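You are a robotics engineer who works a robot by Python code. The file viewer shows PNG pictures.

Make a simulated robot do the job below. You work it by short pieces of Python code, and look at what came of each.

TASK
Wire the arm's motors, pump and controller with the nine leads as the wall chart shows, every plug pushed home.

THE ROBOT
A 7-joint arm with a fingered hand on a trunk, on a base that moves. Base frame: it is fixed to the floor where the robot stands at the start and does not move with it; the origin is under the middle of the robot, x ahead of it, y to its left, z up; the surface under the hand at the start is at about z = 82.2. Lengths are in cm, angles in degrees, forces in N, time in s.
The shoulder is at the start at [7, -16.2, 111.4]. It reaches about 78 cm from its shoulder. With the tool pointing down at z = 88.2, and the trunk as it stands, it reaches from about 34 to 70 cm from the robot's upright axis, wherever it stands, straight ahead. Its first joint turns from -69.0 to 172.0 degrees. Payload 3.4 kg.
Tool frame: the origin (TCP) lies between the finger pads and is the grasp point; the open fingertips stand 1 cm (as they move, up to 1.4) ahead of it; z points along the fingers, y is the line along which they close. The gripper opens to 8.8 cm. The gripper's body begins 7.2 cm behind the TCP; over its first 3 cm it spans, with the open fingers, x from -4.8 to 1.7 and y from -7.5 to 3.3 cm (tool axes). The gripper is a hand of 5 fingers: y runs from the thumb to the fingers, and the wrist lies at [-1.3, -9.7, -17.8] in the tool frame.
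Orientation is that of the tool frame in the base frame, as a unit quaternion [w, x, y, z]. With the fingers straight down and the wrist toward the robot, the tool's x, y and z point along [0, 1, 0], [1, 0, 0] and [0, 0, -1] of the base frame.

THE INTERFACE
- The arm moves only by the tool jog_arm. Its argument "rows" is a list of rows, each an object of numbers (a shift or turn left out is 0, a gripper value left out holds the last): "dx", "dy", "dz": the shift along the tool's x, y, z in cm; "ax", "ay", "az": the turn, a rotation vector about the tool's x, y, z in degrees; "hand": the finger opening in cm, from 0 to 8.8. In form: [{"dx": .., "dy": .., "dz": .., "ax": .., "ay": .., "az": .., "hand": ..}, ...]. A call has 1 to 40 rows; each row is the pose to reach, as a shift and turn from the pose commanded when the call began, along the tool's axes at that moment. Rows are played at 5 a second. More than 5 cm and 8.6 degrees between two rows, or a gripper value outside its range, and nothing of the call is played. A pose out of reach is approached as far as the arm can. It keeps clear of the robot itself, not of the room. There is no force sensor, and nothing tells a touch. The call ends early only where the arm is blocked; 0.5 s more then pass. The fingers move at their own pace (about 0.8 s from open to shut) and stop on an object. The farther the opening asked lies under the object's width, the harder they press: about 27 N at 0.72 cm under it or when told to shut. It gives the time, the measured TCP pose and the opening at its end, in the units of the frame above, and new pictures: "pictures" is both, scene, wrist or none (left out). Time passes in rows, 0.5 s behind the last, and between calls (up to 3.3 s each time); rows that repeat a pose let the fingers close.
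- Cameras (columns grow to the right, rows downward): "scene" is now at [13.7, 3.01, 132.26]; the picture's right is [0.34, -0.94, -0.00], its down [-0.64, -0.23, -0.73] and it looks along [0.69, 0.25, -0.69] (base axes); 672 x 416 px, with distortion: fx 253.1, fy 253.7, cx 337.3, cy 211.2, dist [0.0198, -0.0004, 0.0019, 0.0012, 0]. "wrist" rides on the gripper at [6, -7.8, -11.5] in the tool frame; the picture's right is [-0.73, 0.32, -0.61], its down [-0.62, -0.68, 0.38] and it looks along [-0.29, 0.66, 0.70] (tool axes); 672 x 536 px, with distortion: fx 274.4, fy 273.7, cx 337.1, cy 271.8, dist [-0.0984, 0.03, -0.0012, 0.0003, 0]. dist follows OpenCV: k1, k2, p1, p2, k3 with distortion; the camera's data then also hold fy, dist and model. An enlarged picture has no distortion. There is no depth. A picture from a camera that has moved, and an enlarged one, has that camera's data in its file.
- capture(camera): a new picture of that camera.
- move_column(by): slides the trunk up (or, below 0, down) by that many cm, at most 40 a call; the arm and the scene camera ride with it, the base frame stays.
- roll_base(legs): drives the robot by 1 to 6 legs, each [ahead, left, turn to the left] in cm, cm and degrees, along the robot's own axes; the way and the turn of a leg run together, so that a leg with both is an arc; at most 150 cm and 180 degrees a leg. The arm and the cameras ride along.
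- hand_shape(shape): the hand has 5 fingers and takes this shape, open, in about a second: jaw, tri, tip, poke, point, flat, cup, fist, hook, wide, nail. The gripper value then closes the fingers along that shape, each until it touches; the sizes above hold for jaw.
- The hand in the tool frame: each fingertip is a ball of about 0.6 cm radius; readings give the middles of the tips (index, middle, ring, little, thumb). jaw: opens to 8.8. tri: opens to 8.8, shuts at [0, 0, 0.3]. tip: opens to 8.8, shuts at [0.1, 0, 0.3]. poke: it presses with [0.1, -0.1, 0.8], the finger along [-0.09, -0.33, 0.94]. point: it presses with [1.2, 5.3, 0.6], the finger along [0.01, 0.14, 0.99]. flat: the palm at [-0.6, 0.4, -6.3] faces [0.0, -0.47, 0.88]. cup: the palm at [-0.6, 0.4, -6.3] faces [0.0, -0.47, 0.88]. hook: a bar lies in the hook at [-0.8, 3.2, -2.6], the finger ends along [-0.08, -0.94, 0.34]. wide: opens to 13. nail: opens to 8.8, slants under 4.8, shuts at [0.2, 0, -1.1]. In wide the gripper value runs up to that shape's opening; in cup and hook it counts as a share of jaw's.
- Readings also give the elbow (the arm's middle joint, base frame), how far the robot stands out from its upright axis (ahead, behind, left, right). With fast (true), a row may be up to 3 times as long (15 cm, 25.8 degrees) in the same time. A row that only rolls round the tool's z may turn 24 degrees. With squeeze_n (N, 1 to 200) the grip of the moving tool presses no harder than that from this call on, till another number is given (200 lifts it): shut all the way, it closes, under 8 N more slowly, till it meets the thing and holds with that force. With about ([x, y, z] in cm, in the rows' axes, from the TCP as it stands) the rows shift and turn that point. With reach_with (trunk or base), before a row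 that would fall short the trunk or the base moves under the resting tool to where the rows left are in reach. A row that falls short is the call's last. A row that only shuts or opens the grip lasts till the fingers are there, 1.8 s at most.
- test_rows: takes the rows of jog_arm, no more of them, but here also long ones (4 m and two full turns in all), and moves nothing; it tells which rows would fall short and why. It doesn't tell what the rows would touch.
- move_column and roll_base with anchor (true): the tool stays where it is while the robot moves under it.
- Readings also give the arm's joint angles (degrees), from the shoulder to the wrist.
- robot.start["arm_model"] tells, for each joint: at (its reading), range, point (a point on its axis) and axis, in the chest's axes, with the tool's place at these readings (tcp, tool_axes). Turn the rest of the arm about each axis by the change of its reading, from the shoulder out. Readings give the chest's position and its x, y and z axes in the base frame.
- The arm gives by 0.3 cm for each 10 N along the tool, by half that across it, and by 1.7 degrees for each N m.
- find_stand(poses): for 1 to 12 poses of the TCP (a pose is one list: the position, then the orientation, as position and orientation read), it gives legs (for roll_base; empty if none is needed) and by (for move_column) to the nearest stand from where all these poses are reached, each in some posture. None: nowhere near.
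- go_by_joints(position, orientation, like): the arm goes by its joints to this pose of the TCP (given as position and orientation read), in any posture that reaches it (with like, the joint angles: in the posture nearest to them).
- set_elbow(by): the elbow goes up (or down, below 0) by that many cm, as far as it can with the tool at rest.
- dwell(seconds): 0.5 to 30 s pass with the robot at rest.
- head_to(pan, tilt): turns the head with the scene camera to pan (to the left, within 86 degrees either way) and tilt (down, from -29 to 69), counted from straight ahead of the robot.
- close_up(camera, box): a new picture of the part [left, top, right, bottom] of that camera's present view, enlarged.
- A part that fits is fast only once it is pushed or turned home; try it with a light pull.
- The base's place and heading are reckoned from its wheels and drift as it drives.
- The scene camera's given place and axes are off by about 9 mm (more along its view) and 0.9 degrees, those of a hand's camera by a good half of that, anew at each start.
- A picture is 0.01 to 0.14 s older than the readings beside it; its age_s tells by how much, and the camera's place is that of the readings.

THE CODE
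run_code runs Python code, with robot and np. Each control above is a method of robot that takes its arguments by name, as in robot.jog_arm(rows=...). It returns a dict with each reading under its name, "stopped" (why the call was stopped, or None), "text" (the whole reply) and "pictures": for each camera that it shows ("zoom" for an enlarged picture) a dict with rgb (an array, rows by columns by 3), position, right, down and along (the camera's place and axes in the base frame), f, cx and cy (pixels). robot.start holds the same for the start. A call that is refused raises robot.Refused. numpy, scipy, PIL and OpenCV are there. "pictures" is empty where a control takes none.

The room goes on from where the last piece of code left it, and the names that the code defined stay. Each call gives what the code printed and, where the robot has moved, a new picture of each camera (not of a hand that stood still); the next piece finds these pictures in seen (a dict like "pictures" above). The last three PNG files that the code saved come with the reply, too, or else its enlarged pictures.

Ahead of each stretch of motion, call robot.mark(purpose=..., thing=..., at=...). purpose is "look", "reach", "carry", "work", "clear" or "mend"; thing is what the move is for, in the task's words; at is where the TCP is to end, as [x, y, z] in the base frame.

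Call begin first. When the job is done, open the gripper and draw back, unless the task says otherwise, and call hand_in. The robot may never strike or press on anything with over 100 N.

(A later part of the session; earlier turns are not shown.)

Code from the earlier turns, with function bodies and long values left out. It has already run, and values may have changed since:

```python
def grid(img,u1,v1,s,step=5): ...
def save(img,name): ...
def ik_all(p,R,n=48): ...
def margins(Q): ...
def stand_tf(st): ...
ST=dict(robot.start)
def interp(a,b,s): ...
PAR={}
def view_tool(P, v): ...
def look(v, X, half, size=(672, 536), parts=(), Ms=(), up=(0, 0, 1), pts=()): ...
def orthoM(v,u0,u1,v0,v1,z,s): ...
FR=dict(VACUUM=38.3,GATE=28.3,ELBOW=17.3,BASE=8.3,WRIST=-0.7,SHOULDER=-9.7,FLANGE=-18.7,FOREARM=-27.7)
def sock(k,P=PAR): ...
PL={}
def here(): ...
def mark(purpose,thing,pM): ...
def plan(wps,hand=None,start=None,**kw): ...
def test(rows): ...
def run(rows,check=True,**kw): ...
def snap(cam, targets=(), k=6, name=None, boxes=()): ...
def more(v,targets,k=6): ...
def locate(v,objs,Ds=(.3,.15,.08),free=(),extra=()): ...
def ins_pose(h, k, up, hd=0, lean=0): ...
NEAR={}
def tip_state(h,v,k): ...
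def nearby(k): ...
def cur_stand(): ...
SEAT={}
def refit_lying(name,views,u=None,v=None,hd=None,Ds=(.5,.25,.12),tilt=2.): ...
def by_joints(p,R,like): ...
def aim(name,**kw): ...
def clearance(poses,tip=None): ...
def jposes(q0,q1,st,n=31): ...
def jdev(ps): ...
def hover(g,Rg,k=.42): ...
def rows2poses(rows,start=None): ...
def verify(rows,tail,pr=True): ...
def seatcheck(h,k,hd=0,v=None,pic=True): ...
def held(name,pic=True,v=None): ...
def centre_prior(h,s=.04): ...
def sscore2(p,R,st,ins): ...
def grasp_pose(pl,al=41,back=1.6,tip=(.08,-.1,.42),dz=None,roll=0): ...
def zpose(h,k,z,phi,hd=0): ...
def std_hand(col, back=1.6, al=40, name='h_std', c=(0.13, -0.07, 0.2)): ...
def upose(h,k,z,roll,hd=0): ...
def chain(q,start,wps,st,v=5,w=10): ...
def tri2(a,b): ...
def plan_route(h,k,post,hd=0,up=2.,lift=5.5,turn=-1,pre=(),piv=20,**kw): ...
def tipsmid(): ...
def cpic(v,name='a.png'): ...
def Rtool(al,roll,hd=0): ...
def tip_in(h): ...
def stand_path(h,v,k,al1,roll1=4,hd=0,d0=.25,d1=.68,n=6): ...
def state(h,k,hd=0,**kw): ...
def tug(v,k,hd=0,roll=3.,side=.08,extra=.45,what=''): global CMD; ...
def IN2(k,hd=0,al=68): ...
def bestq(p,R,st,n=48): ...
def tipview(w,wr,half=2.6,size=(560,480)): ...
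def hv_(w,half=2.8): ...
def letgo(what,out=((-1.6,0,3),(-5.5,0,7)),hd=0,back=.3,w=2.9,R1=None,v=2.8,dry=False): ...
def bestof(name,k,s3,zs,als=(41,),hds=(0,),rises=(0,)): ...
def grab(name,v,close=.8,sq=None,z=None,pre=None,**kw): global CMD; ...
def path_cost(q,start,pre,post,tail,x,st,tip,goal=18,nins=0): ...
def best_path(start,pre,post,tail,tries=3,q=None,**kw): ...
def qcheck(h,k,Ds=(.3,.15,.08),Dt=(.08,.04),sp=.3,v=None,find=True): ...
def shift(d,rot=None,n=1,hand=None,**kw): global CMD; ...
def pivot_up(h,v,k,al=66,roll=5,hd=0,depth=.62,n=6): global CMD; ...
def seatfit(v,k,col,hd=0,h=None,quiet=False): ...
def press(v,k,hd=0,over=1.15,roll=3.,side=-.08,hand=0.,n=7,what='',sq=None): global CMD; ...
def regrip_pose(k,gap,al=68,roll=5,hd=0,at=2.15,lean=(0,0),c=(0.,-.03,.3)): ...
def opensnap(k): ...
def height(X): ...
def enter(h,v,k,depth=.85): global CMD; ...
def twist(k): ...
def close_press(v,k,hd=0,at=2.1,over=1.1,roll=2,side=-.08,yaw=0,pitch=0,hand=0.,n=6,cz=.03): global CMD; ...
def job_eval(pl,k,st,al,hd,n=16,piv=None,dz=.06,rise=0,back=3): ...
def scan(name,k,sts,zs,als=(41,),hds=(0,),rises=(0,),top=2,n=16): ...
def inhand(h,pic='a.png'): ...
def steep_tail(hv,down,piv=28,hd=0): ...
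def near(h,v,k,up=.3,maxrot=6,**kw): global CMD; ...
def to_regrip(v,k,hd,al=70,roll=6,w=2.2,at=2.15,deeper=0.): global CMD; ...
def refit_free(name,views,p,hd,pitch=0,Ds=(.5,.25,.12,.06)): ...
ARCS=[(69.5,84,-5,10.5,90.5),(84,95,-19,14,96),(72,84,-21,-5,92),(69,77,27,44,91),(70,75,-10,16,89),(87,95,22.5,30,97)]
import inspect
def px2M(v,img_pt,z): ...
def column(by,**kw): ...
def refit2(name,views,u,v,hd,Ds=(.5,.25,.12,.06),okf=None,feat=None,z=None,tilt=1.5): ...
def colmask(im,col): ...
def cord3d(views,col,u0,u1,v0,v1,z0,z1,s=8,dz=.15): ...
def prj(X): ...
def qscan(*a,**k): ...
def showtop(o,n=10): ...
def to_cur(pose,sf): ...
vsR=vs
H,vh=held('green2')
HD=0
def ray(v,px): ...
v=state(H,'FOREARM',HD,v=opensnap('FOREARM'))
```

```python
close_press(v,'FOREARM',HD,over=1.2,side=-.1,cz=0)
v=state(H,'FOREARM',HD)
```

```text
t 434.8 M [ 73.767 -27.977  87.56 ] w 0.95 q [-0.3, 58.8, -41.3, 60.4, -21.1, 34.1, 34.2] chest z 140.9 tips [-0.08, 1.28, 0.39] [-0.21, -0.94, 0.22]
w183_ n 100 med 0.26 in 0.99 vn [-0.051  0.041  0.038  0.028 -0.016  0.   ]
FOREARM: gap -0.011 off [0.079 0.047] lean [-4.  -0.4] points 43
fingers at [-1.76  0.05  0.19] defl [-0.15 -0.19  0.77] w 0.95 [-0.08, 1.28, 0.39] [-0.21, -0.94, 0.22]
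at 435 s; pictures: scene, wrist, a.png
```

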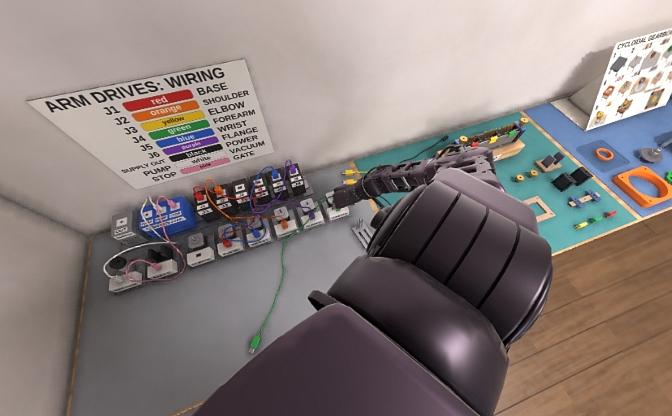

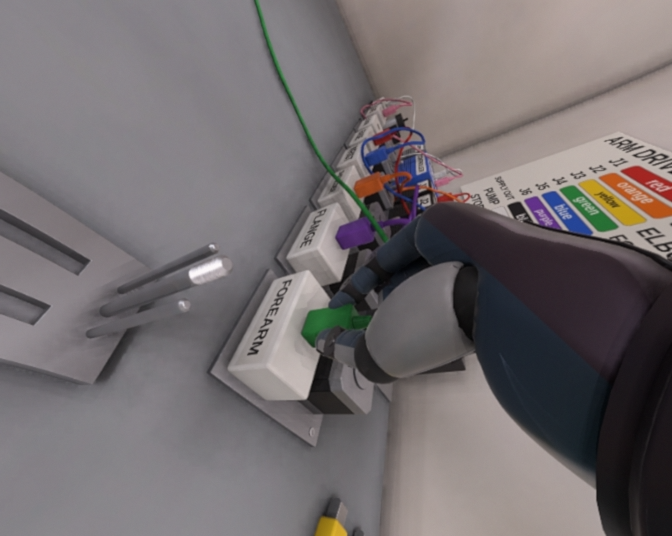

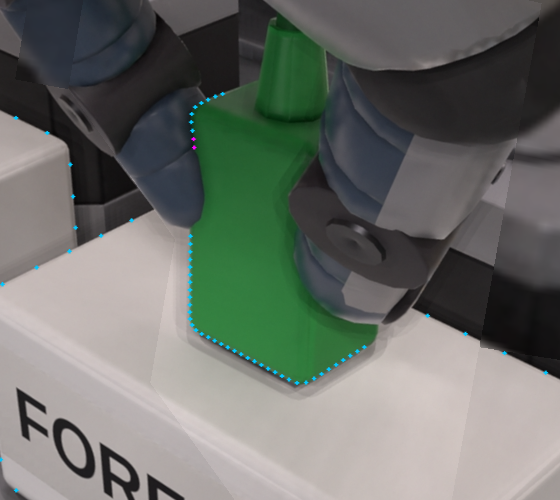

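```python
tug(v,'FOREARM',HD,roll=2,side=.1,extra=.38,what='green')
v=state(H,'FOREARM',HD)
```

```text
t 435.6 M [ 73.759 -27.901  87.83 ] w 0.91 q [-0.6, 61.2, -43.1, 65.1, -22.2, 29.8, 36.6] chest z 140.84 tips [0.13, 1.31, 0.28] [0.0, -1.0, 0.27]
w184_ n 103 med 0.24 in 0.96 vn [-0.012  0.088  0.096  0.042 -0.003 -0.066]
FOREARM: gap 0.026 off [0.068 0.059] lean [-3.3 -1.7] points 43
fingers at [-1.92 -0.    0.37] defl [-0.14 -0.16 -0.27] w 0.91 [0.13, 1.31, 0.28] [0.0, -1.0, 0.27]
at 436 s; pictures: scene, wrist, a.png
```

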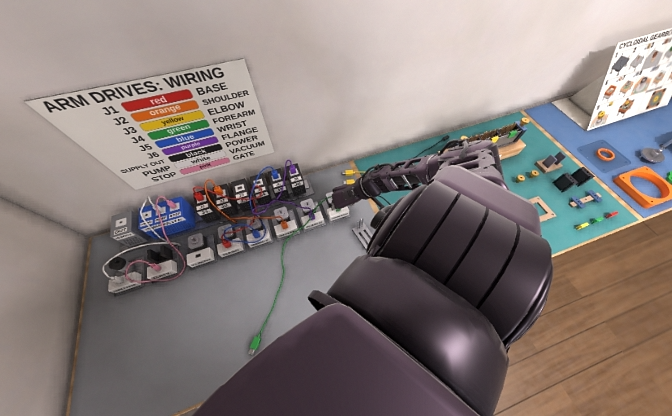

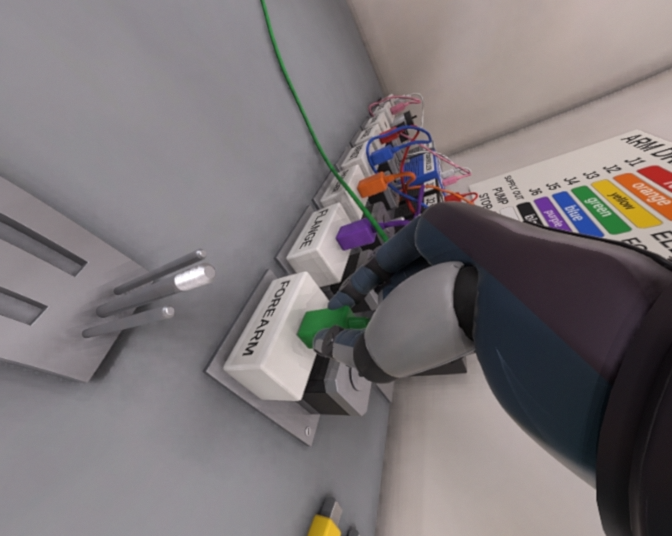

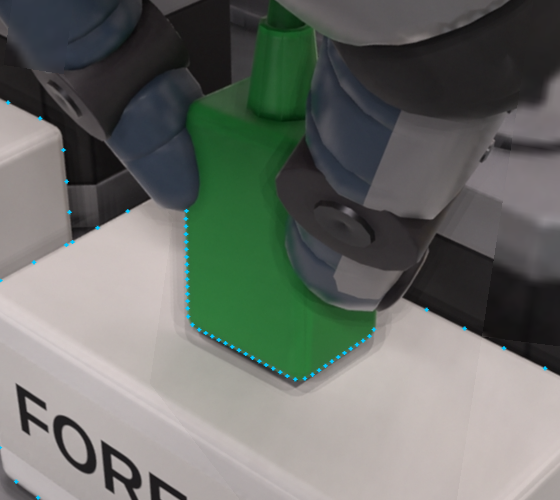

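```python
vs=snap('scene',[np.array([43,7,83.]),np.array([50,2,83.]),np.array([65,-10,83.]),np.array([72,-22,88.])])
im=orthoM(vs,36,80,-30,14,82.9,16);save(grid(im,80,14,16),'b.png')
```

```text
at 436 s; pictures: b.png
```

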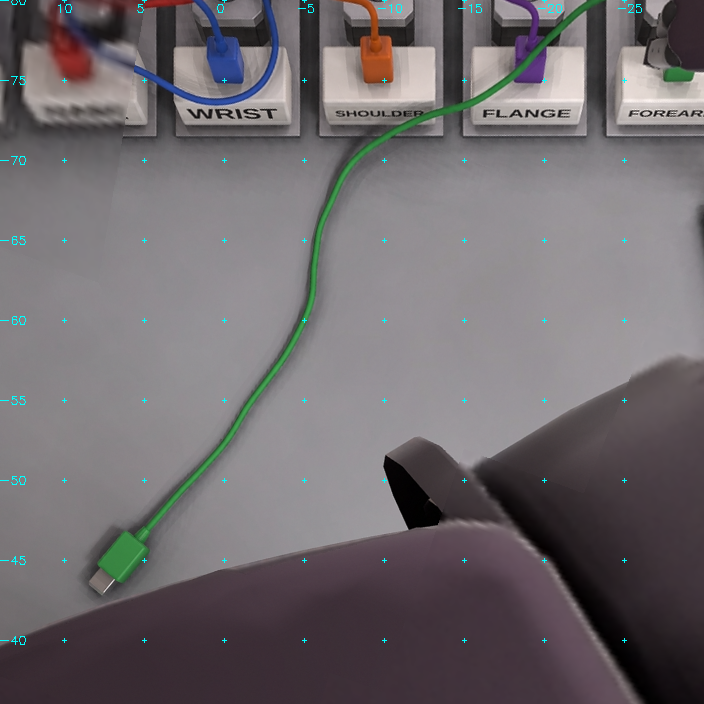

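```python
Ms=refit_lying('green1',[vs],u=44.1,v=7.2,hd=143)
save(look(vs,PL['green1'].local()[0]+[1,-1,0],3.5,(500,400),Ms=Ms),'a.png')
o=qscan('green1','J4',[cur_stand()[:3]],(131,133.5,136,138.5,140.85),als=(30,35,40),hds=(0,));showtop(o,12)
```

```text
green1 at [44.135  7.177 82.899] heading 140.2 pitch 0.3 roll -0.9 n 95 med 0.15 in 1.00
30 [ 23. -12.  31.] 136 35 0 0 [ 24.  34. -92.  96. -22. -24. 110.] [  64.   50. -109.   77.  -42.  -24.   67.]
28 [ 23. -12.  31.] 136 30 0 0 [ 24.  33. -92.  98. -18. -31. 103.] [  59.   50. -104.   77.  -46.  -27.   65.]
25 [ 23. -12.  31.] 133.5 35 0 0 [ 26.  37. -92. 102. -17. -27. 106.] [  66.   53. -108.   82.  -33.  -23.   57.]
23 [ 23. -12.  31.] 133.5 30 0 0 [ 26.  36. -93. 104. -14. -35. 100.] [  61.   53. -103.   82.  -39.  -27.   57.]
23 [ 23. -12.  31.] 133.5 40 0 0 [ 25.  37. -92.  99. -22. -20. 114.] [  73.   52. -116.   81.  -30.  -19.   63.]
22 [ 23. -12.  31.] 131 40 0 0 [ 27.  39. -92. 106. -16. -24. 109.] [  75.   55. -115.   86.  -20.  -19.   51.]
22 [ 23. -12.  31.] 138.5 30 0 0 [  6.  28. -67.  91.   1. -23.  66.] [ 33.  45. -62.  71. -42. -13.  35.]
22 [ 23. -12.  31.] 138.5 35 0 0 [  6.  29. -66.  88.   9. -16.  61.] [ 37.  46. -66.  71. -24. -11.  23.]
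21 [ 23. -12.  31.] 138.5 40 0 0 [  6.  29. -65.  85.  26. -10.  47.] [ 40.  47. -69.  71.   1. -10.   5.]
20 [ 23. -12.  31.] 131 35 0 0 [ 27.  39. -92. 108. -13. -31. 103.] [  68.   56. -107.   87.  -25.  -23.   48.]
19 [ 23. -12.  31.] 136 40 0 0 [ 23.  35. -91.  93. -31. -17. 122.] [  71.   49. -120.   77.  -41.  -21.   76.]
19 [ 23. -12.  31.] 131 30 0 0 [ 28.  37. -93. 111. -11. -39.  98.] [  64.   56. -103.   87.  -32.  -27.   49.]
at 436 s; pictures: a.png
```

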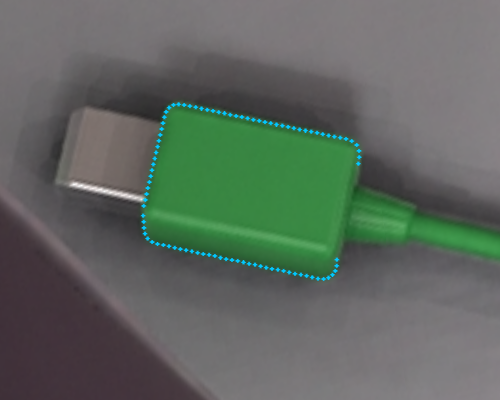

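```python
letgo('green plug in FOREARM',out=((-.6,0,3),(-1.6,.3,6.3),(-6,2,9)),hd=0,w=2.9)
dzc=cur_stand()[3]-136
g,Rg=grasp_pose(PL['green1'],al=36,back=1.7,tip=(.08,-.06,.3));g[2]=83.15
p=hover(g,Rg,.33);pc=p+[0,0,dzc];st=cur_stand();Rs,o=stand_tf(st);Q,E=ik_all(Rs.T@(pc-o),Rs.T@Rg,144);print(p)
for like in ([24,40,-92,108,-22,-30,100],[10,34,-70,108,-5,-30,80],[10,34,-70,108,175,30,-100]):
    i=np.abs(Q-like).sum(1).argmin();ps=jposes(np.array(ST['joint angles']),Q[i],st);c=clearance(ps);print(Q[i].round(),margins(Q[i:i+1]).round(),'clear',c.min().round(1),'dev,len,sink',np.round(jdev(ps),1),[x[0].round().tolist() for x in ps[::max(1,len(ps)//6)]])
```

```text
margin 33.0 [-33.  78. -21. 102.  -6.  10.  29.] every row is in reach
t 438.5 M [ 68.    -25.564  96.88 ] w 3.26 q [-32.9, 78.6, -20.7, 101.9, -4.3, 10.2, 27.8] chest z 140.82 tips [0.0, 2.09, 0.3] [0.02, -2.08, 0.15]
[44.499  3.6   87.984]
[ 24.  42. -92. 110. -18. -29. 106.] [34.] clear 5.6 dev,len,sink [ 4.8 39.4  2.6] [[68.0, -26.0, 97.0], [64.0, -23.0, 94.0], [60.0, -18.0, 91.0], [56.0, -12.0, 90.0], [52.0, -6.0, 90.0], [48.0, -1.0, 91.0], [44.0, 4.0, 93.0]]
[  9.  40. -73. 110.  -1. -27.  79.] [34.] clear 5.7 dev,len,sink [ 4.6 39.3  2.5] [[68.0, -26.0, 97.0], [64.0, -23.0, 94.0], [61.0, -19.0, 92.0], [57.0, -13.0, 91.0], [53.0, -7.0, 90.0], [49.0, -2.0, 91.0], [44.0, 4.0, 93.0]]
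[   9.   40.  -73.  110.  179.   27. -101.] [-15.] clear 7.1 dev,len,sink [ 5.1 39.6  0.4] [[68.0, -26.0, 97.0], [65.0, -20.0, 96.0], [63.0, -15.0, 96.0], [61.0, -10.0, 95.0], [58.0, -6.0, 94.0], [53.0, -1.0, 93.0], [44.0, 4.0, 93.0]]
at 439 s; pictures: scene, wrist
```

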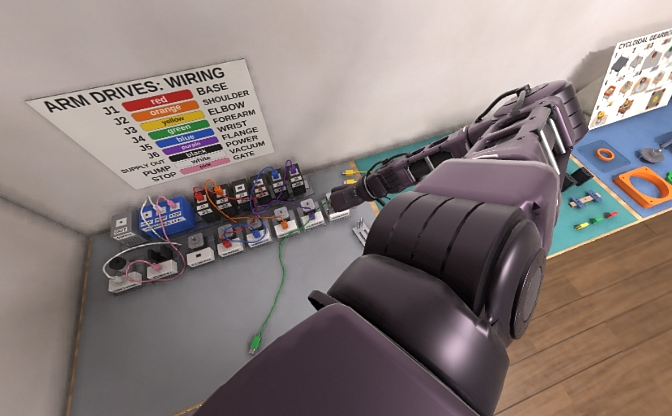

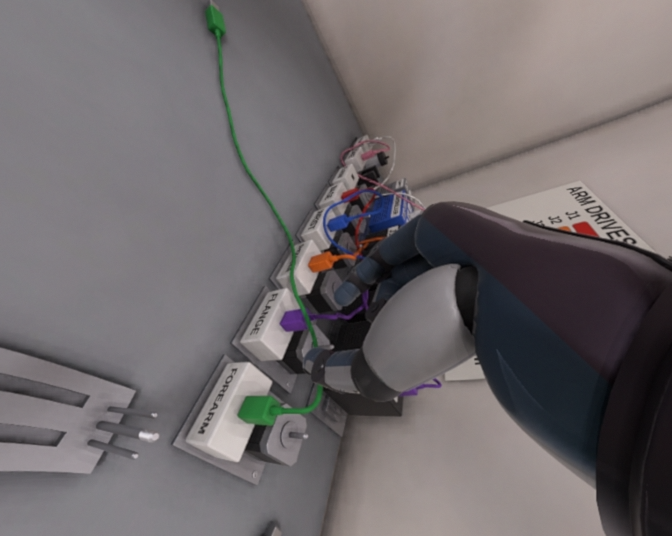

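```python
i=np.abs(Q-[24,42,-92,110,-18,-29,106]).sum(1).argmin()
mark('reach','green lead plug for J4',p);by_joints(pc,Rg,Q[i]);column(-dzc);CMD=(p,Rg)
va=aim('green1')
```

```text
t 440.7 M [44.491  3.557 92.82 ] w 3.26 q [20.6, 42.1, -88.0, 110.1, -15.9, -28.6, 101.5] chest z 140.92 tips [0.0, 2.09, 0.3] [0.02, -2.08, 0.15]
t 441.9 M [44.432  3.742 88.09 ] w 3.26 q [20.9, 42.1, -88.3, 110.1, -16.1, -28.6, 101.8] chest z 136.18 tips [0.0, 2.09, 0.3] [0.02, -2.08, 0.15]
green1 at [44.112  7.228 82.915] heading 140.3 pitch -0.1 roll 0.2 n 67 med 0.14 in 1.00
at 442 s; pictures: scene, wrist, a.png
```

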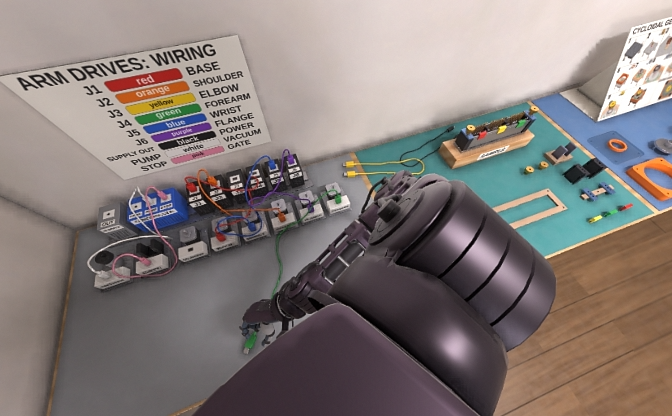

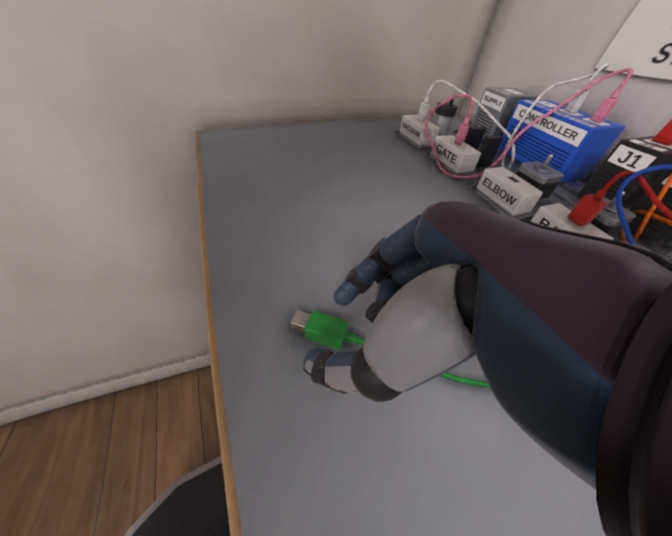

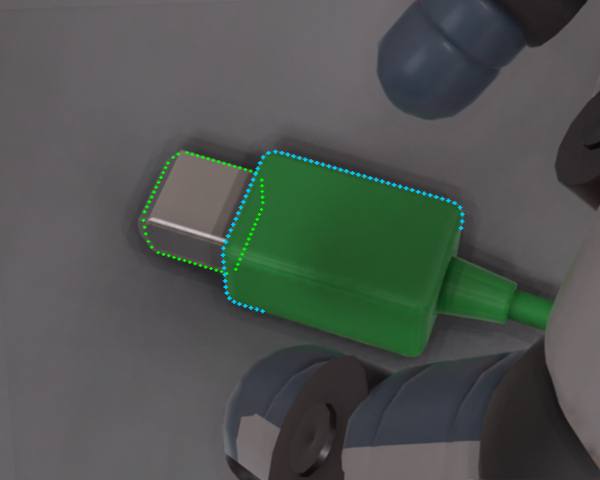

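```python
g,Rg=grab('green1',va,close=.7,sq=17,z=83.14,al=36,back=1.7,tip=(.08,-.06,.3))
H,vh=held('green1');p_,Rp=H.local();print('fingers',Rp.T@(tipsmid()-p_))
HD=0
hv=ins_pose(H,'J4',1.6,HD,lean=1);hi=(hv[0]+[1.2,0,5.],hv[1]);tail=[interp(hi,hv,.5),hv]+steep_tail(hv,4.1,33,HD)
t,R=here();print(hv[0])
b=best_path((t,R),[(t+[.5,-.3,4],R)],[(hi[0]+[-7,1.5,1.6],hi[1]),hi],tail,tip=tip_in(H),nins=3,tries=2)
rows=plan(b[4],v=3.2,w=7);ok=verify(rows,tail);print(len(rows));print(clearance(rows2poses(rows),tip_in(H)).round(1))
```

```text
t 444.2 M [45.466  5.925 83.08 ] w 2.23 q [19.6, 34.6, -85.9, 94.8, -16.9, -20.7, 102.0] chest z 136.19 tips [0.12, 1.28, 0.25] [0.17, -1.39, 0.08]
in hand: pinch [ 0.113 -0.073  0.324] tip [ 2.421 -0.087  1.995] axis [ 0.81  -0.005  0.587] alpha 35.9 wide [-0.01  -1.     0.006] sd [0.011 0.016 0.024 1.008 0.561 0.698]
w187_ n 54 med 0.14 in 1.00 vn [0. 0. 0. 0. 0. 0.]
fingers [-1.667 -0.019  0.147]
[89.656 -5.625 95.964]
10.6 25 3.0 [  68.   54. -106.   82.  -24.  -19.   49.] [[46.0, 6.0, 87.0], [59.0, 2.0, 94.0], [71.0, -1.0, 99.0], [84.0, -4.0, 103.0], [91.0, -6.0, 101.0]]
   [ 21.  35. -87.  97. -16. -22. 102.]
   [ 36.  44. -95. 112.  -6. -35.  92.]
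   [  51.   49. -102.  118.    0.  -42.   77.]
   [  62.   54. -107.  118.    2.  -44.   63.]
   [  69.   56. -110.  113.   -3.  -42.   50.]
   [  71.   58. -111.  103.  -14.  -36.   43.]
   [  68.   55. -106.   84.  -22.  -20.   48.]
   [ 54.  48. -93.  68. -37.  -7.  62.]
   [  79.   56. -118.   81.  -35.   10.   91.]
end [  68.   54. -105.   82.  -23.  -19.   49.] margin 25.0 max step 4.0
every row is in reach
20
[-0.4  2.2  4.   5.3  6.5  7.6  8.6  9.5 10.4 11.2  7.   6.   6.7  7.3  7.9  8.5  2.9  2.4  2.   1.8]
at 444 s; pictures: scene, wrist, a.png
```

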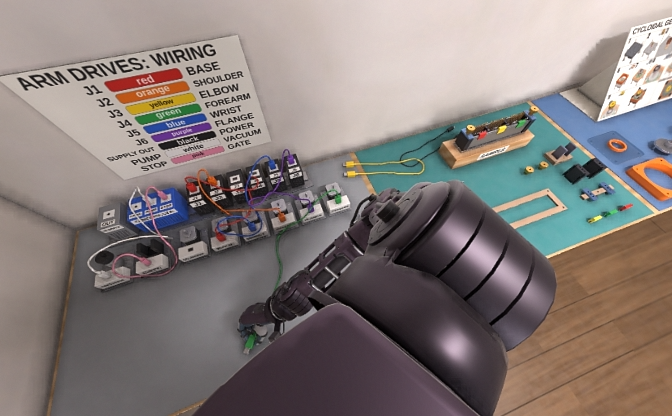

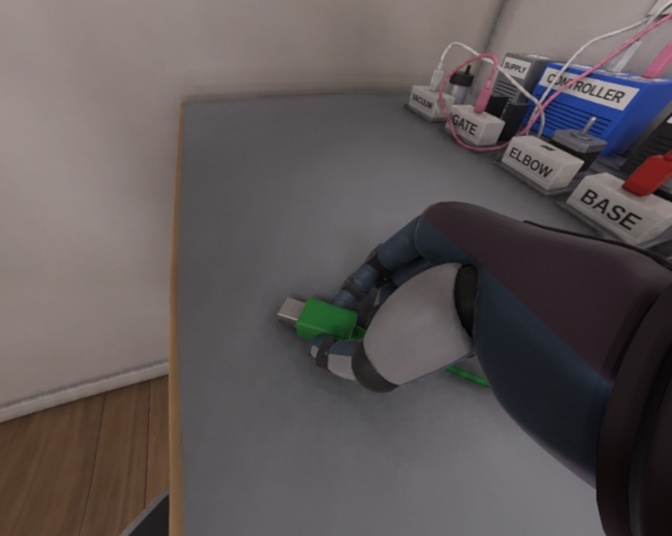

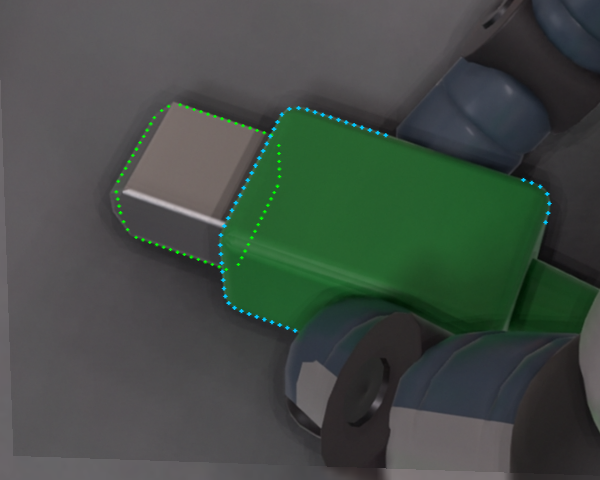

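```python
mark('carry','green lead to J4',hi[0]);run(rows);CMD=hi
v=qcheck(H,'J4');cpic(v)
more(v,[np.array([88,-6,96.]),np.array([87,-4,93.]),np.array([89,-9,97.])],k=3)
P=cord3d([v,vsR],'blue',82,94,-12,-1,91.5,100)
for y in np.arange(-11,-1,1.):
    m=abs(P[:,1]-y)<.3
    if m.any(): print(y,P[m].mean(0).round(1),P[m].std(0).round(2),m.sum())
```

```text
t 449.7 M [ 90.97   -5.653 100.97 ] w 1.73 q [68.3, 54.8, -106.1, 82.6, -23.3, -19.4, 49.4] chest z 136.27 tips [0.01, 1.17, 0.28] [0.04, -1.27, 0.19]
w188_ n 260 med 0.25 in 0.95 vn [-0.002 -0.017  0.045  0.06  -0.044 -0.073]
good 79 of 83 alpha 31.2 fingers at [-1.77 -0.03  0.12] w 1.73
tip - J4 [1.138 0.023 6.615] lean (tip towards u,v) deg [-5.8  1.4] twist -2.7
-11.0 [ 90.  -11.1  93.2] [1.49 0.11 1.58] 1607
-10.0 [ 90.1 -10.   96.6] [0.31 0.14 0.25] 70
-9.0 [90.  -9.  96.3] [0.29 0.14 0.22] 71
-8.0 [89.7 -8.  95.8] [0.31 0.14 0.22] 78
-7.0 [89.3 -7.  95.2] [0.33 0.14 0.23] 99
-6.0 [88.2 -5.9 94.7] [0.16 0.13 0.17] 23
-5.0 [87.8 -5.  93.7] [0.32 0.14 0.23] 100
-4.0 [86.7 -4.  92.9] [0.45 0.14 0.22] 139
-3.0 [85.7 -3.  92.2] [0.37 0.14 0.23] 121
-2.0 [84.6 -2.2 91.5] [0.44 0.05 0.06] 22
at 450 s; pictures: scene, wrist, a.png
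```

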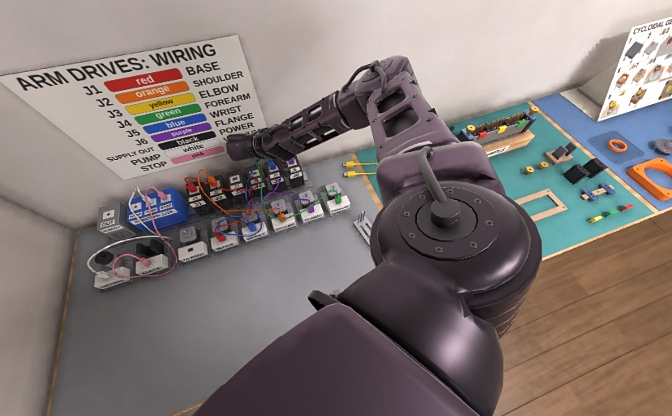

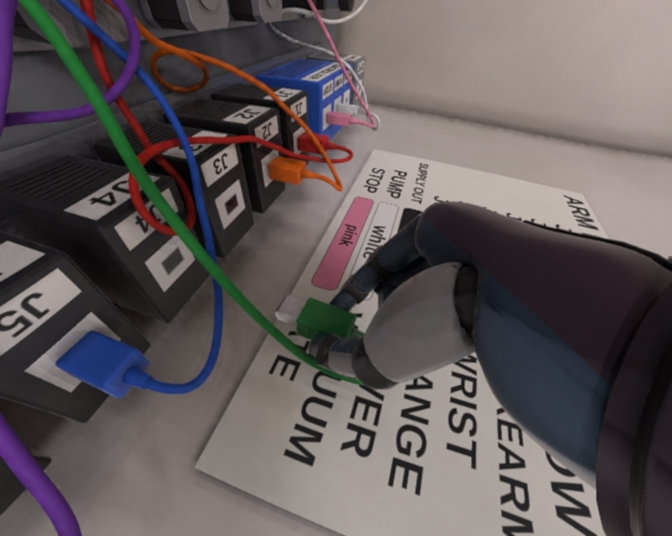

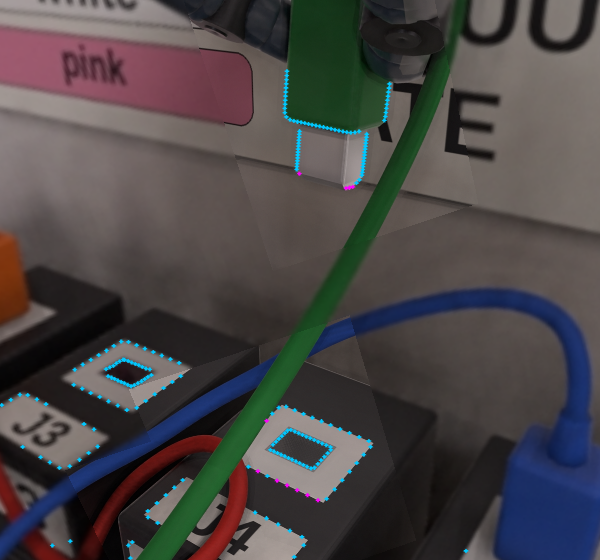

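```python
s=view_tool(PAR,v);hv=ins_pose(H,'J4',1.3,HD,lean=-1)
w=[(hv[0]+[1.6,0,3.5],interp(s,hv,.6)[1]),(hv[0]+[1.6,0,.6],hv[1]),hv]
rows=plan(w,start=s,v=1.8,blend=.6);print(len(rows),test(rows))
mark('carry','green lead to J4',hv[0]);run(rows);CMD=hv
v=qcheck(H,'J4');cpic(v)
```

```text
6 every row is in reach
t 451.3 M [89.406 -5.603 95.53 ] w 1.73 q [49.5, 50.6, -90.0, 75.6, -48.4, -21.3, 57.1] chest z 136.27 tips [0.01, 1.17, 0.28] [0.04, -1.27, 0.19]
w189_ n 77 med 0.16 in 0.99 vn [-0.033  0.111  0.118 -0.009  0.003  0.004]
good 55 of 59 alpha 30.2 fingers at [-1.76 -0.02  0.14] w 1.73
tip - J4 [0.014 0.089 1.245] lean (tip towards u,v) deg [ 0.2 -0.9] twist 3.3
at 451 s; pictures: scene, wrist, a.png
```

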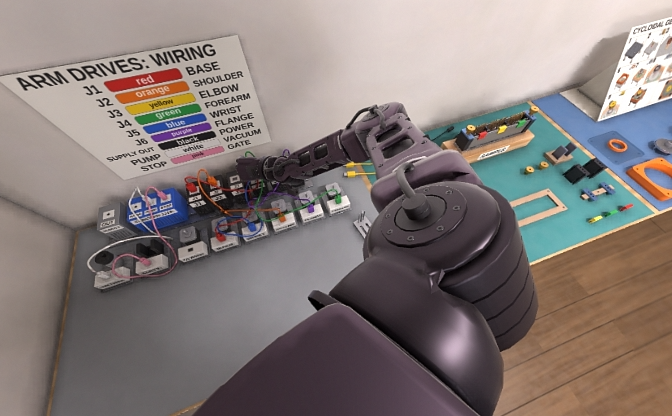

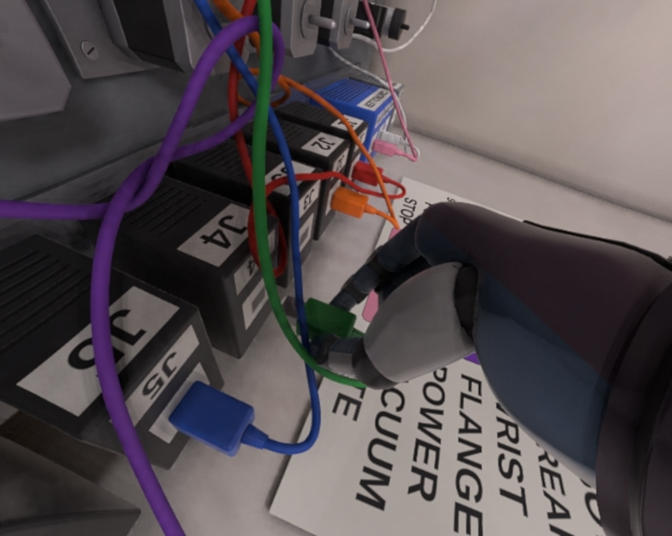

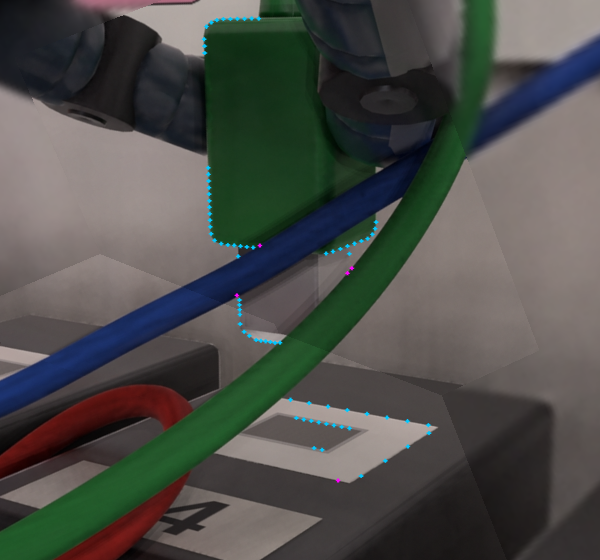

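```python
near(H,v,'J4',up=.33,maxrot=2.2)
v=qcheck(H,'J4');cpic(v)
```

```text
t 452.2 M [89.449 -5.804 94.7  ] w 1.73 q [48.2, 49.4, -89.3, 74.3, -48.1, -22.9, 57.8] chest z 136.27 tips [0.01, 1.17, 0.28] [-0.07, -1.32, 0.17]
good 43 of 50 alpha 30.5 fingers at [-1.81  0.    0.12] w 1.73
tip - J4 [ 0.013 -0.188  0.348] lean (tip towards u,v) deg [ 0.3 -0.1] twist -0.3
at 452 s; pictures: scene, wrist, a.png
```

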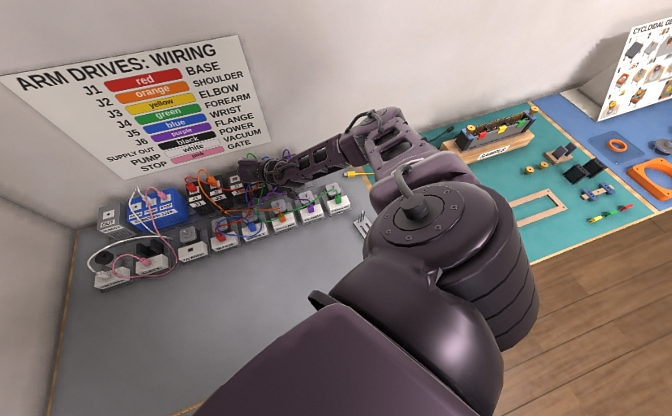

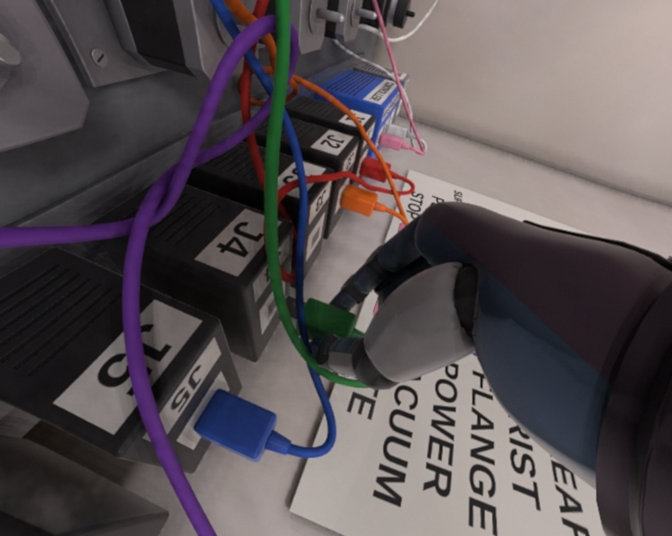

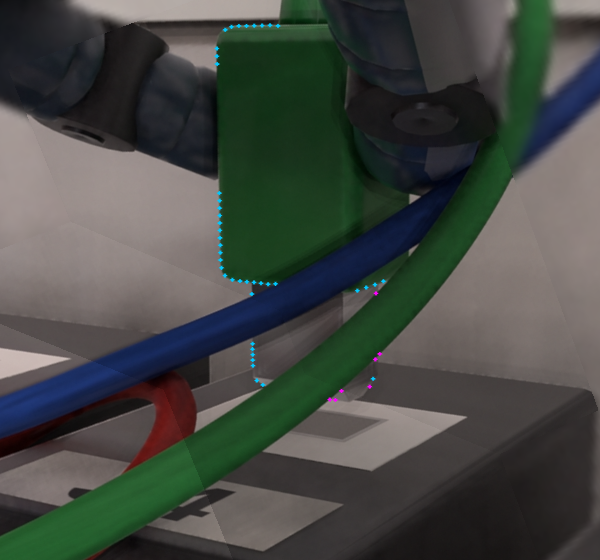

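```python
print([p_.name for p_ in NEAR['J4']], nearby('J4'), PAR.get(v['name']+'_vn'), [k for k in PAR if v['name'] in k])
more(v,[sock('J5')+[-1,0,0],sock('J5')+[-4,0,-1],sock('J4')+[-4,0,-1],sock('J3')+[-4,0,-1]],k=4)
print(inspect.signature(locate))
v['hide']=[H.body,H.tip]+[P.body for P in SEAT.values()]
v['Ms']=locate(v,sum([NEAR[j] for j in ('J3','J4','J5')],[]),(.3,.12,.05));v['hide']=[]
v['tip']=tip_state(H,v,'J4')
save(look(v,sock('J4')+[0,0,.6],2.5,(700,560),parts=NEAR['J4']+[H.tip]),'a.png')
save(look(v,sock('J4')+[-2,-2,0],7,(700,560),Ms=v['Ms']),'b.png')
```

```text
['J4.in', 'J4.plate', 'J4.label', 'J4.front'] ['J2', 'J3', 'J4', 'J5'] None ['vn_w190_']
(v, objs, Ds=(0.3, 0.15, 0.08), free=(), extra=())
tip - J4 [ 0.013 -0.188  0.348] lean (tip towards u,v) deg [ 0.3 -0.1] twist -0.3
at 452 s; pictures: a.png, b.png
```

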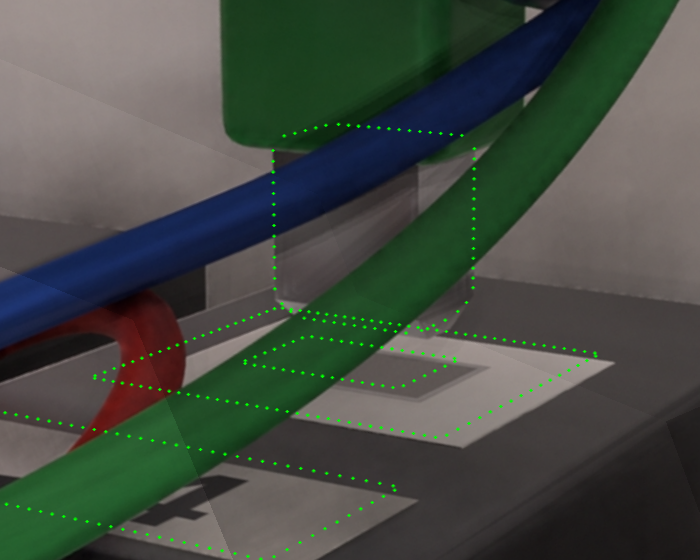

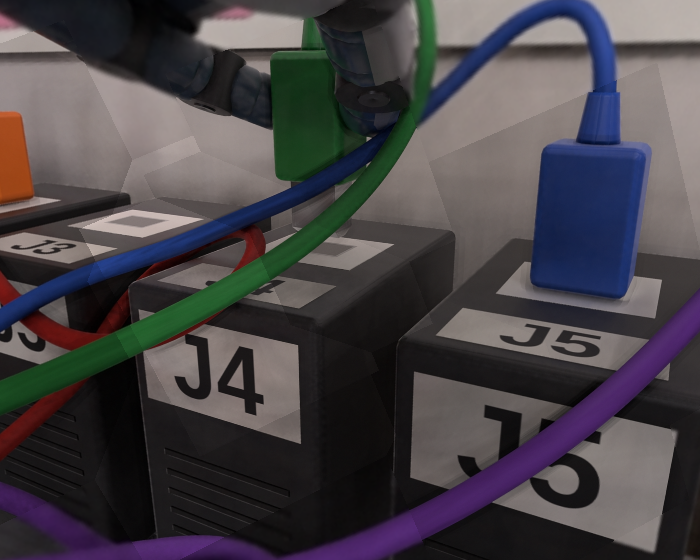

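```python
for p_ in NEAR['J4']: print(p_.name,{k:x for k,x in vars(p_).items() if k in('ok','minc','feat','step')})
def relax(parts):
    sv=[(p_,dict(vars(p_))) for p_ in parts]
    for p_ in parts:
        p_.ok=None;p_.minc=8
    return sv
def restore(sv):
    for p_,d in sv: p_.__dict__.clear();p_.__dict__.update(d)
parts=sum([NEAR[j] for j in ('J3','J4','J5')],[]);sv=relax(parts)
PAR['vn_'+v['name']][:]=[-0.033,0.111,0.08,0,0,0]
v['hide']=[H.body,H.tip]+[P.body for P in SEAT.values()]
v['Ms']=locate(v,parts,(.15,.08,.05));v['hide']=[];restore(sv)
v['tip']=tip_state(H,v,'J4')
save(look(v,sock('J4')+[0,0,.6],2.5,(700,560),parts=NEAR['J4']+[H.tip]),'a.png')
save(look(v,sock('J4')+[-2,-2,0],7,(700,560),Ms=v['Ms']),'b.png')
```

```text
J4.in {'feat': <function f_logdark at 0x7faede3c34c0>, 'step': 0.1, 'ok': <function <lambda> at 0x7faede3da3e0>}
J4.plate {'feat': <function f_bright at 0x7faede51cf40>, 'step': 0.25, 'ok': <function <lambda> at 0x7faede3c2660>}
J4.label {'feat': <function f_bright at 0x7faede51cf40>, 'step': 0.25, 'ok': <function <lambda> at 0x7faede3c27a0>}
J4.front {'feat': <function f_bright at 0x7faede51cf40>, 'step': 0.25, 'ok': <function <lambda> at 0x7faede3c28e0>}
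tip - J4 [ 0.013 -0.188  0.348] lean (tip towards u,v) deg [ 0.3 -0.1] twist -0.3
at 452 s; pictures: a.png, b.png
```

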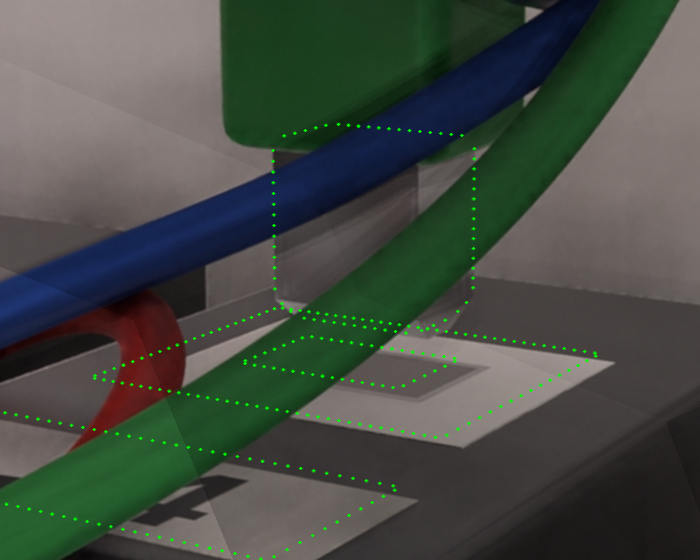

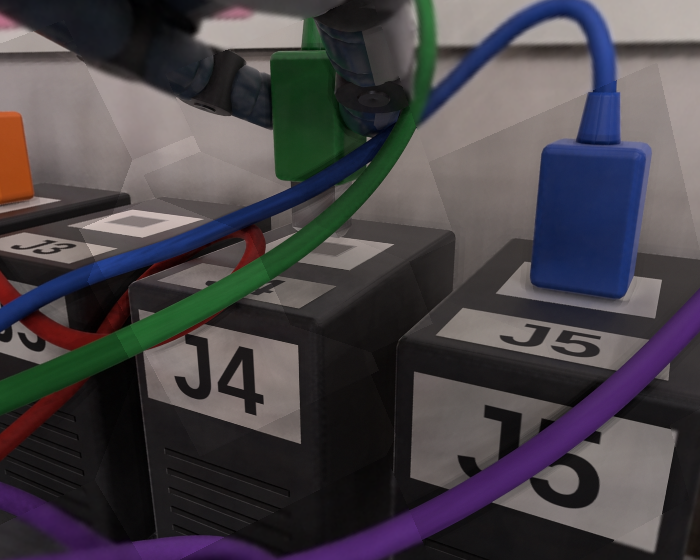

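```python
v['hide']=[H.body,H.tip]+[P.body for k_,P in SEAT.items() if k_ not in FR]
v['Ms']=locate(v,parts,(.3,.12,.05));v['hide']=[]
v['tip']=tip_state(H,v,'J4')
save(look(v,sock('J4')+[0,0,.6],2.5,(700,560),parts=NEAR['J4']+[H.tip]),'a.png')
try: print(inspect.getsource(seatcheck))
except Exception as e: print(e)
```

```text
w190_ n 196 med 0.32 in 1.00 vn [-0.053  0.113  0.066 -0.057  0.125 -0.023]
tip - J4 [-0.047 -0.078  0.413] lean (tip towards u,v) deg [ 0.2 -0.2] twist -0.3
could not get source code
at 452 s; pictures: a.png
```

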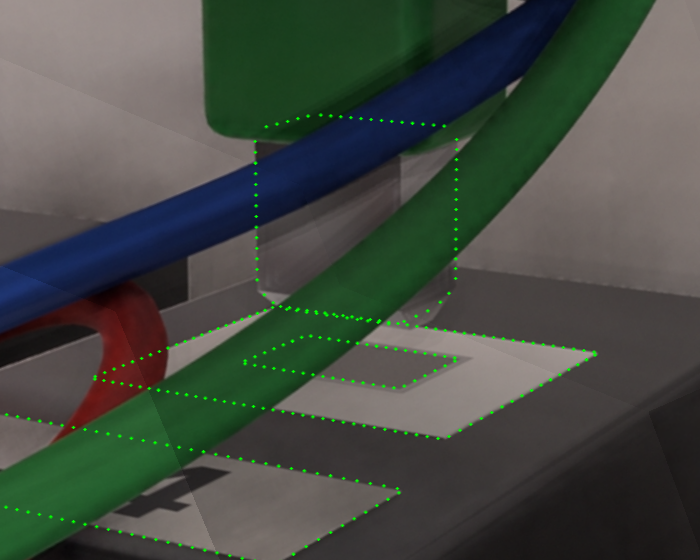

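```python
def _front(fn):
    def g_(*a,**k):
        t,R=here();c=t+R@np.array([6,-7.8,-11.5]);al=R@np.array([-.29,.66,.70])
        off={n:P for n,P in SEAT.items() if (sock(n)+[0,0,1.4]-c)@al<4}
        for n in off: del SEAT[n]
        try: return fn(*a,**k)
        finally:
            for n,P in off.items(): SEAT.setdefault(n,P)
    return g_
qcheck0,state0=qcheck,state;qcheck=_front(qcheck0);state=_front(state0)
enter(H,v,'J4',.88)
v=state(H,'J4',HD)
```

```text
t 453.7 M [89.532 -5.568 93.76 ] w 1.72 q [47.2, 47.5, -89.4, 70.7, -53.3, -22.7, 62.9] chest z 136.16 tips [-0.03, 1.26, 0.23] [-0.06, -1.12, 0.07]
w191_ n 209 med 0.35 in 0.96 vn [-0.011  0.045 -0.016  0.011  0.075 -0.064]
J4: gap 0.776 off [-0.015  0.002] lean [ 0.5 -1.7] points 29
fingers at [-1.69 -0.17  0.11] defl [0.05 0.07 0.23] w 1.72 [-0.03, 1.26, 0.23] [-0.06, -1.12, 0.07]
at 454 s; pictures: scene, wrist, a.png
```

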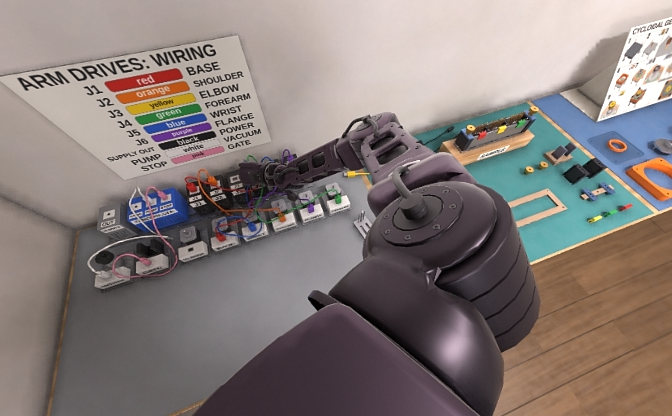

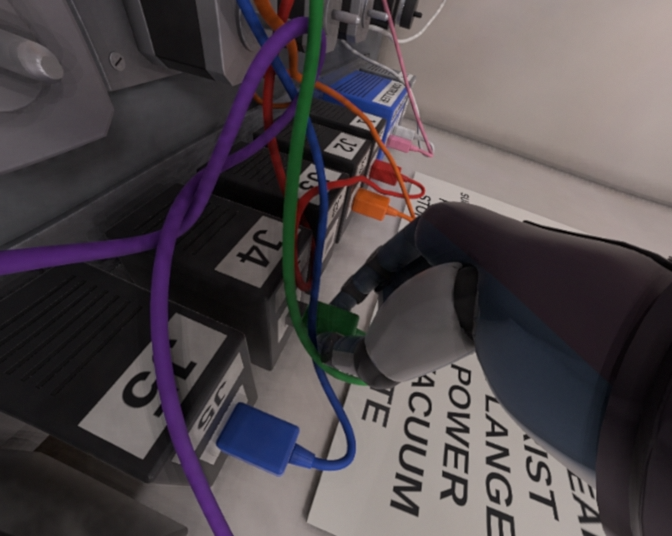

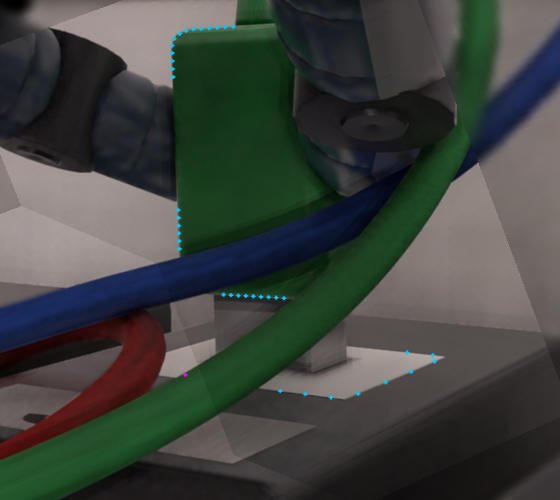

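```python
mark('work','enter green plug in J4',CMD[0]+[0,0,-.38]);shift([.0,-.05,-.38],n=2)
v=state(H,'J4',HD)
```

```text
t 454.5 M [89.414 -5.543 93.39 ] w 1.29 q [46.7, 47.2, -88.9, 70.2, -54.4, -22.6, 63.7] chest z 136.16 tips [-0.04, 1.25, 0.26] [-0.24, -0.94, 0.12]
w192_ n 186 med 0.32 in 0.99 vn [-0.082  0.073  0.008  0.02   0.072 -0.104]
J4: gap 0.585 off [-0.013  0.056] lean [ 1.7 -3.7] points 33
fingers at [-1.71 -0.15  0.09] defl [-0.05  0.13  0.37] w 1.29 [-0.04, 1.25, 0.26] [-0.24, -0.94, 0.12]
at 455 s; pictures: scene, wrist, a.png
```

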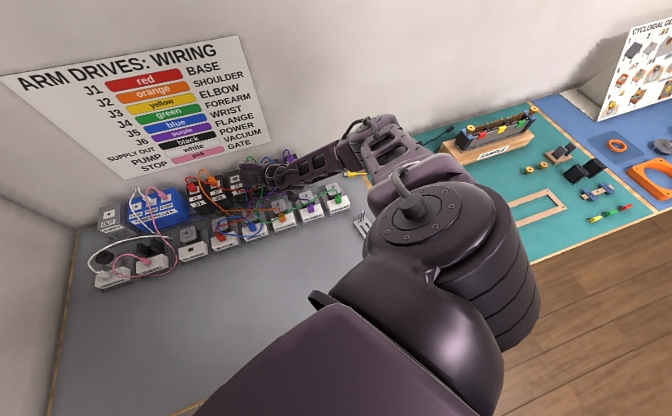

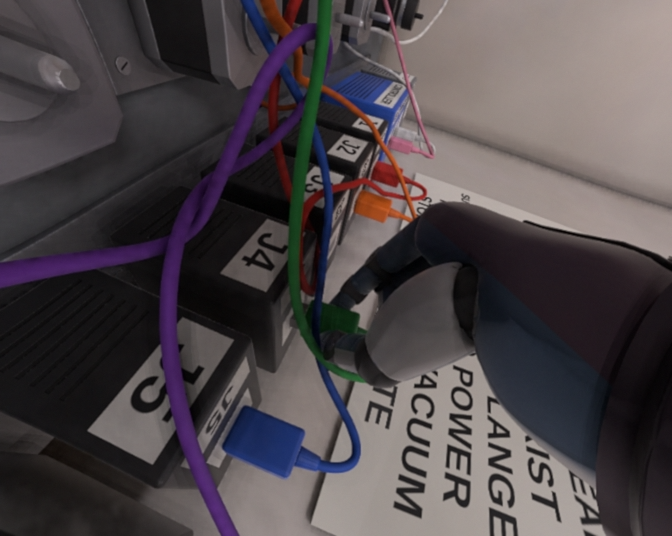

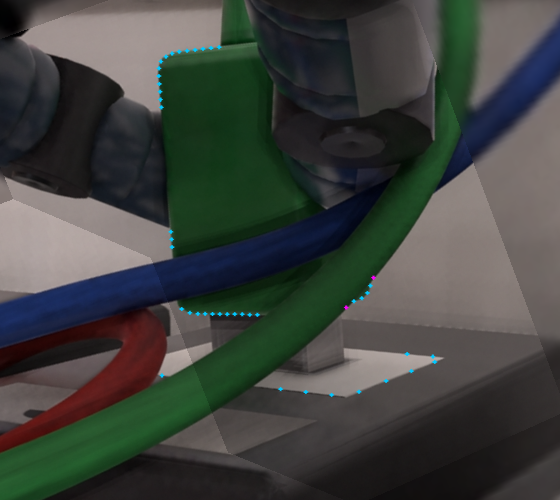

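```python
to_regrip(v,'J4',HD,w=2.7)
v=state(H,'J4',HD,v=opensnap('J4'))
```

```text
t 457.6 M [89.58  -5.583 94.3  ] w 2.82 q [62.6, 44.7, -98.4, 51.0, -29.4, 24.6, 74.6] chest z 136.16 tips [-0.04, 2.03, 0.33] [0.02, -2.01, 0.27]
w193_ n 298 med 0.32 in 0.88 vn [ 0.033  0.026 -0.042  0.036 -0.055 -0.082]
J4: gap 0.609 off [ 0.08 -0.03] lean [-2.9  1.7] points 59
fingers at [-2.11 -0.28  0.23] defl [ 0.05  0.04 -0.01] w 2.82 [-0.04, 2.03, 0.33] [0.02, -2.01, 0.27]
at 458 s; pictures: scene, wrist, a.png
```

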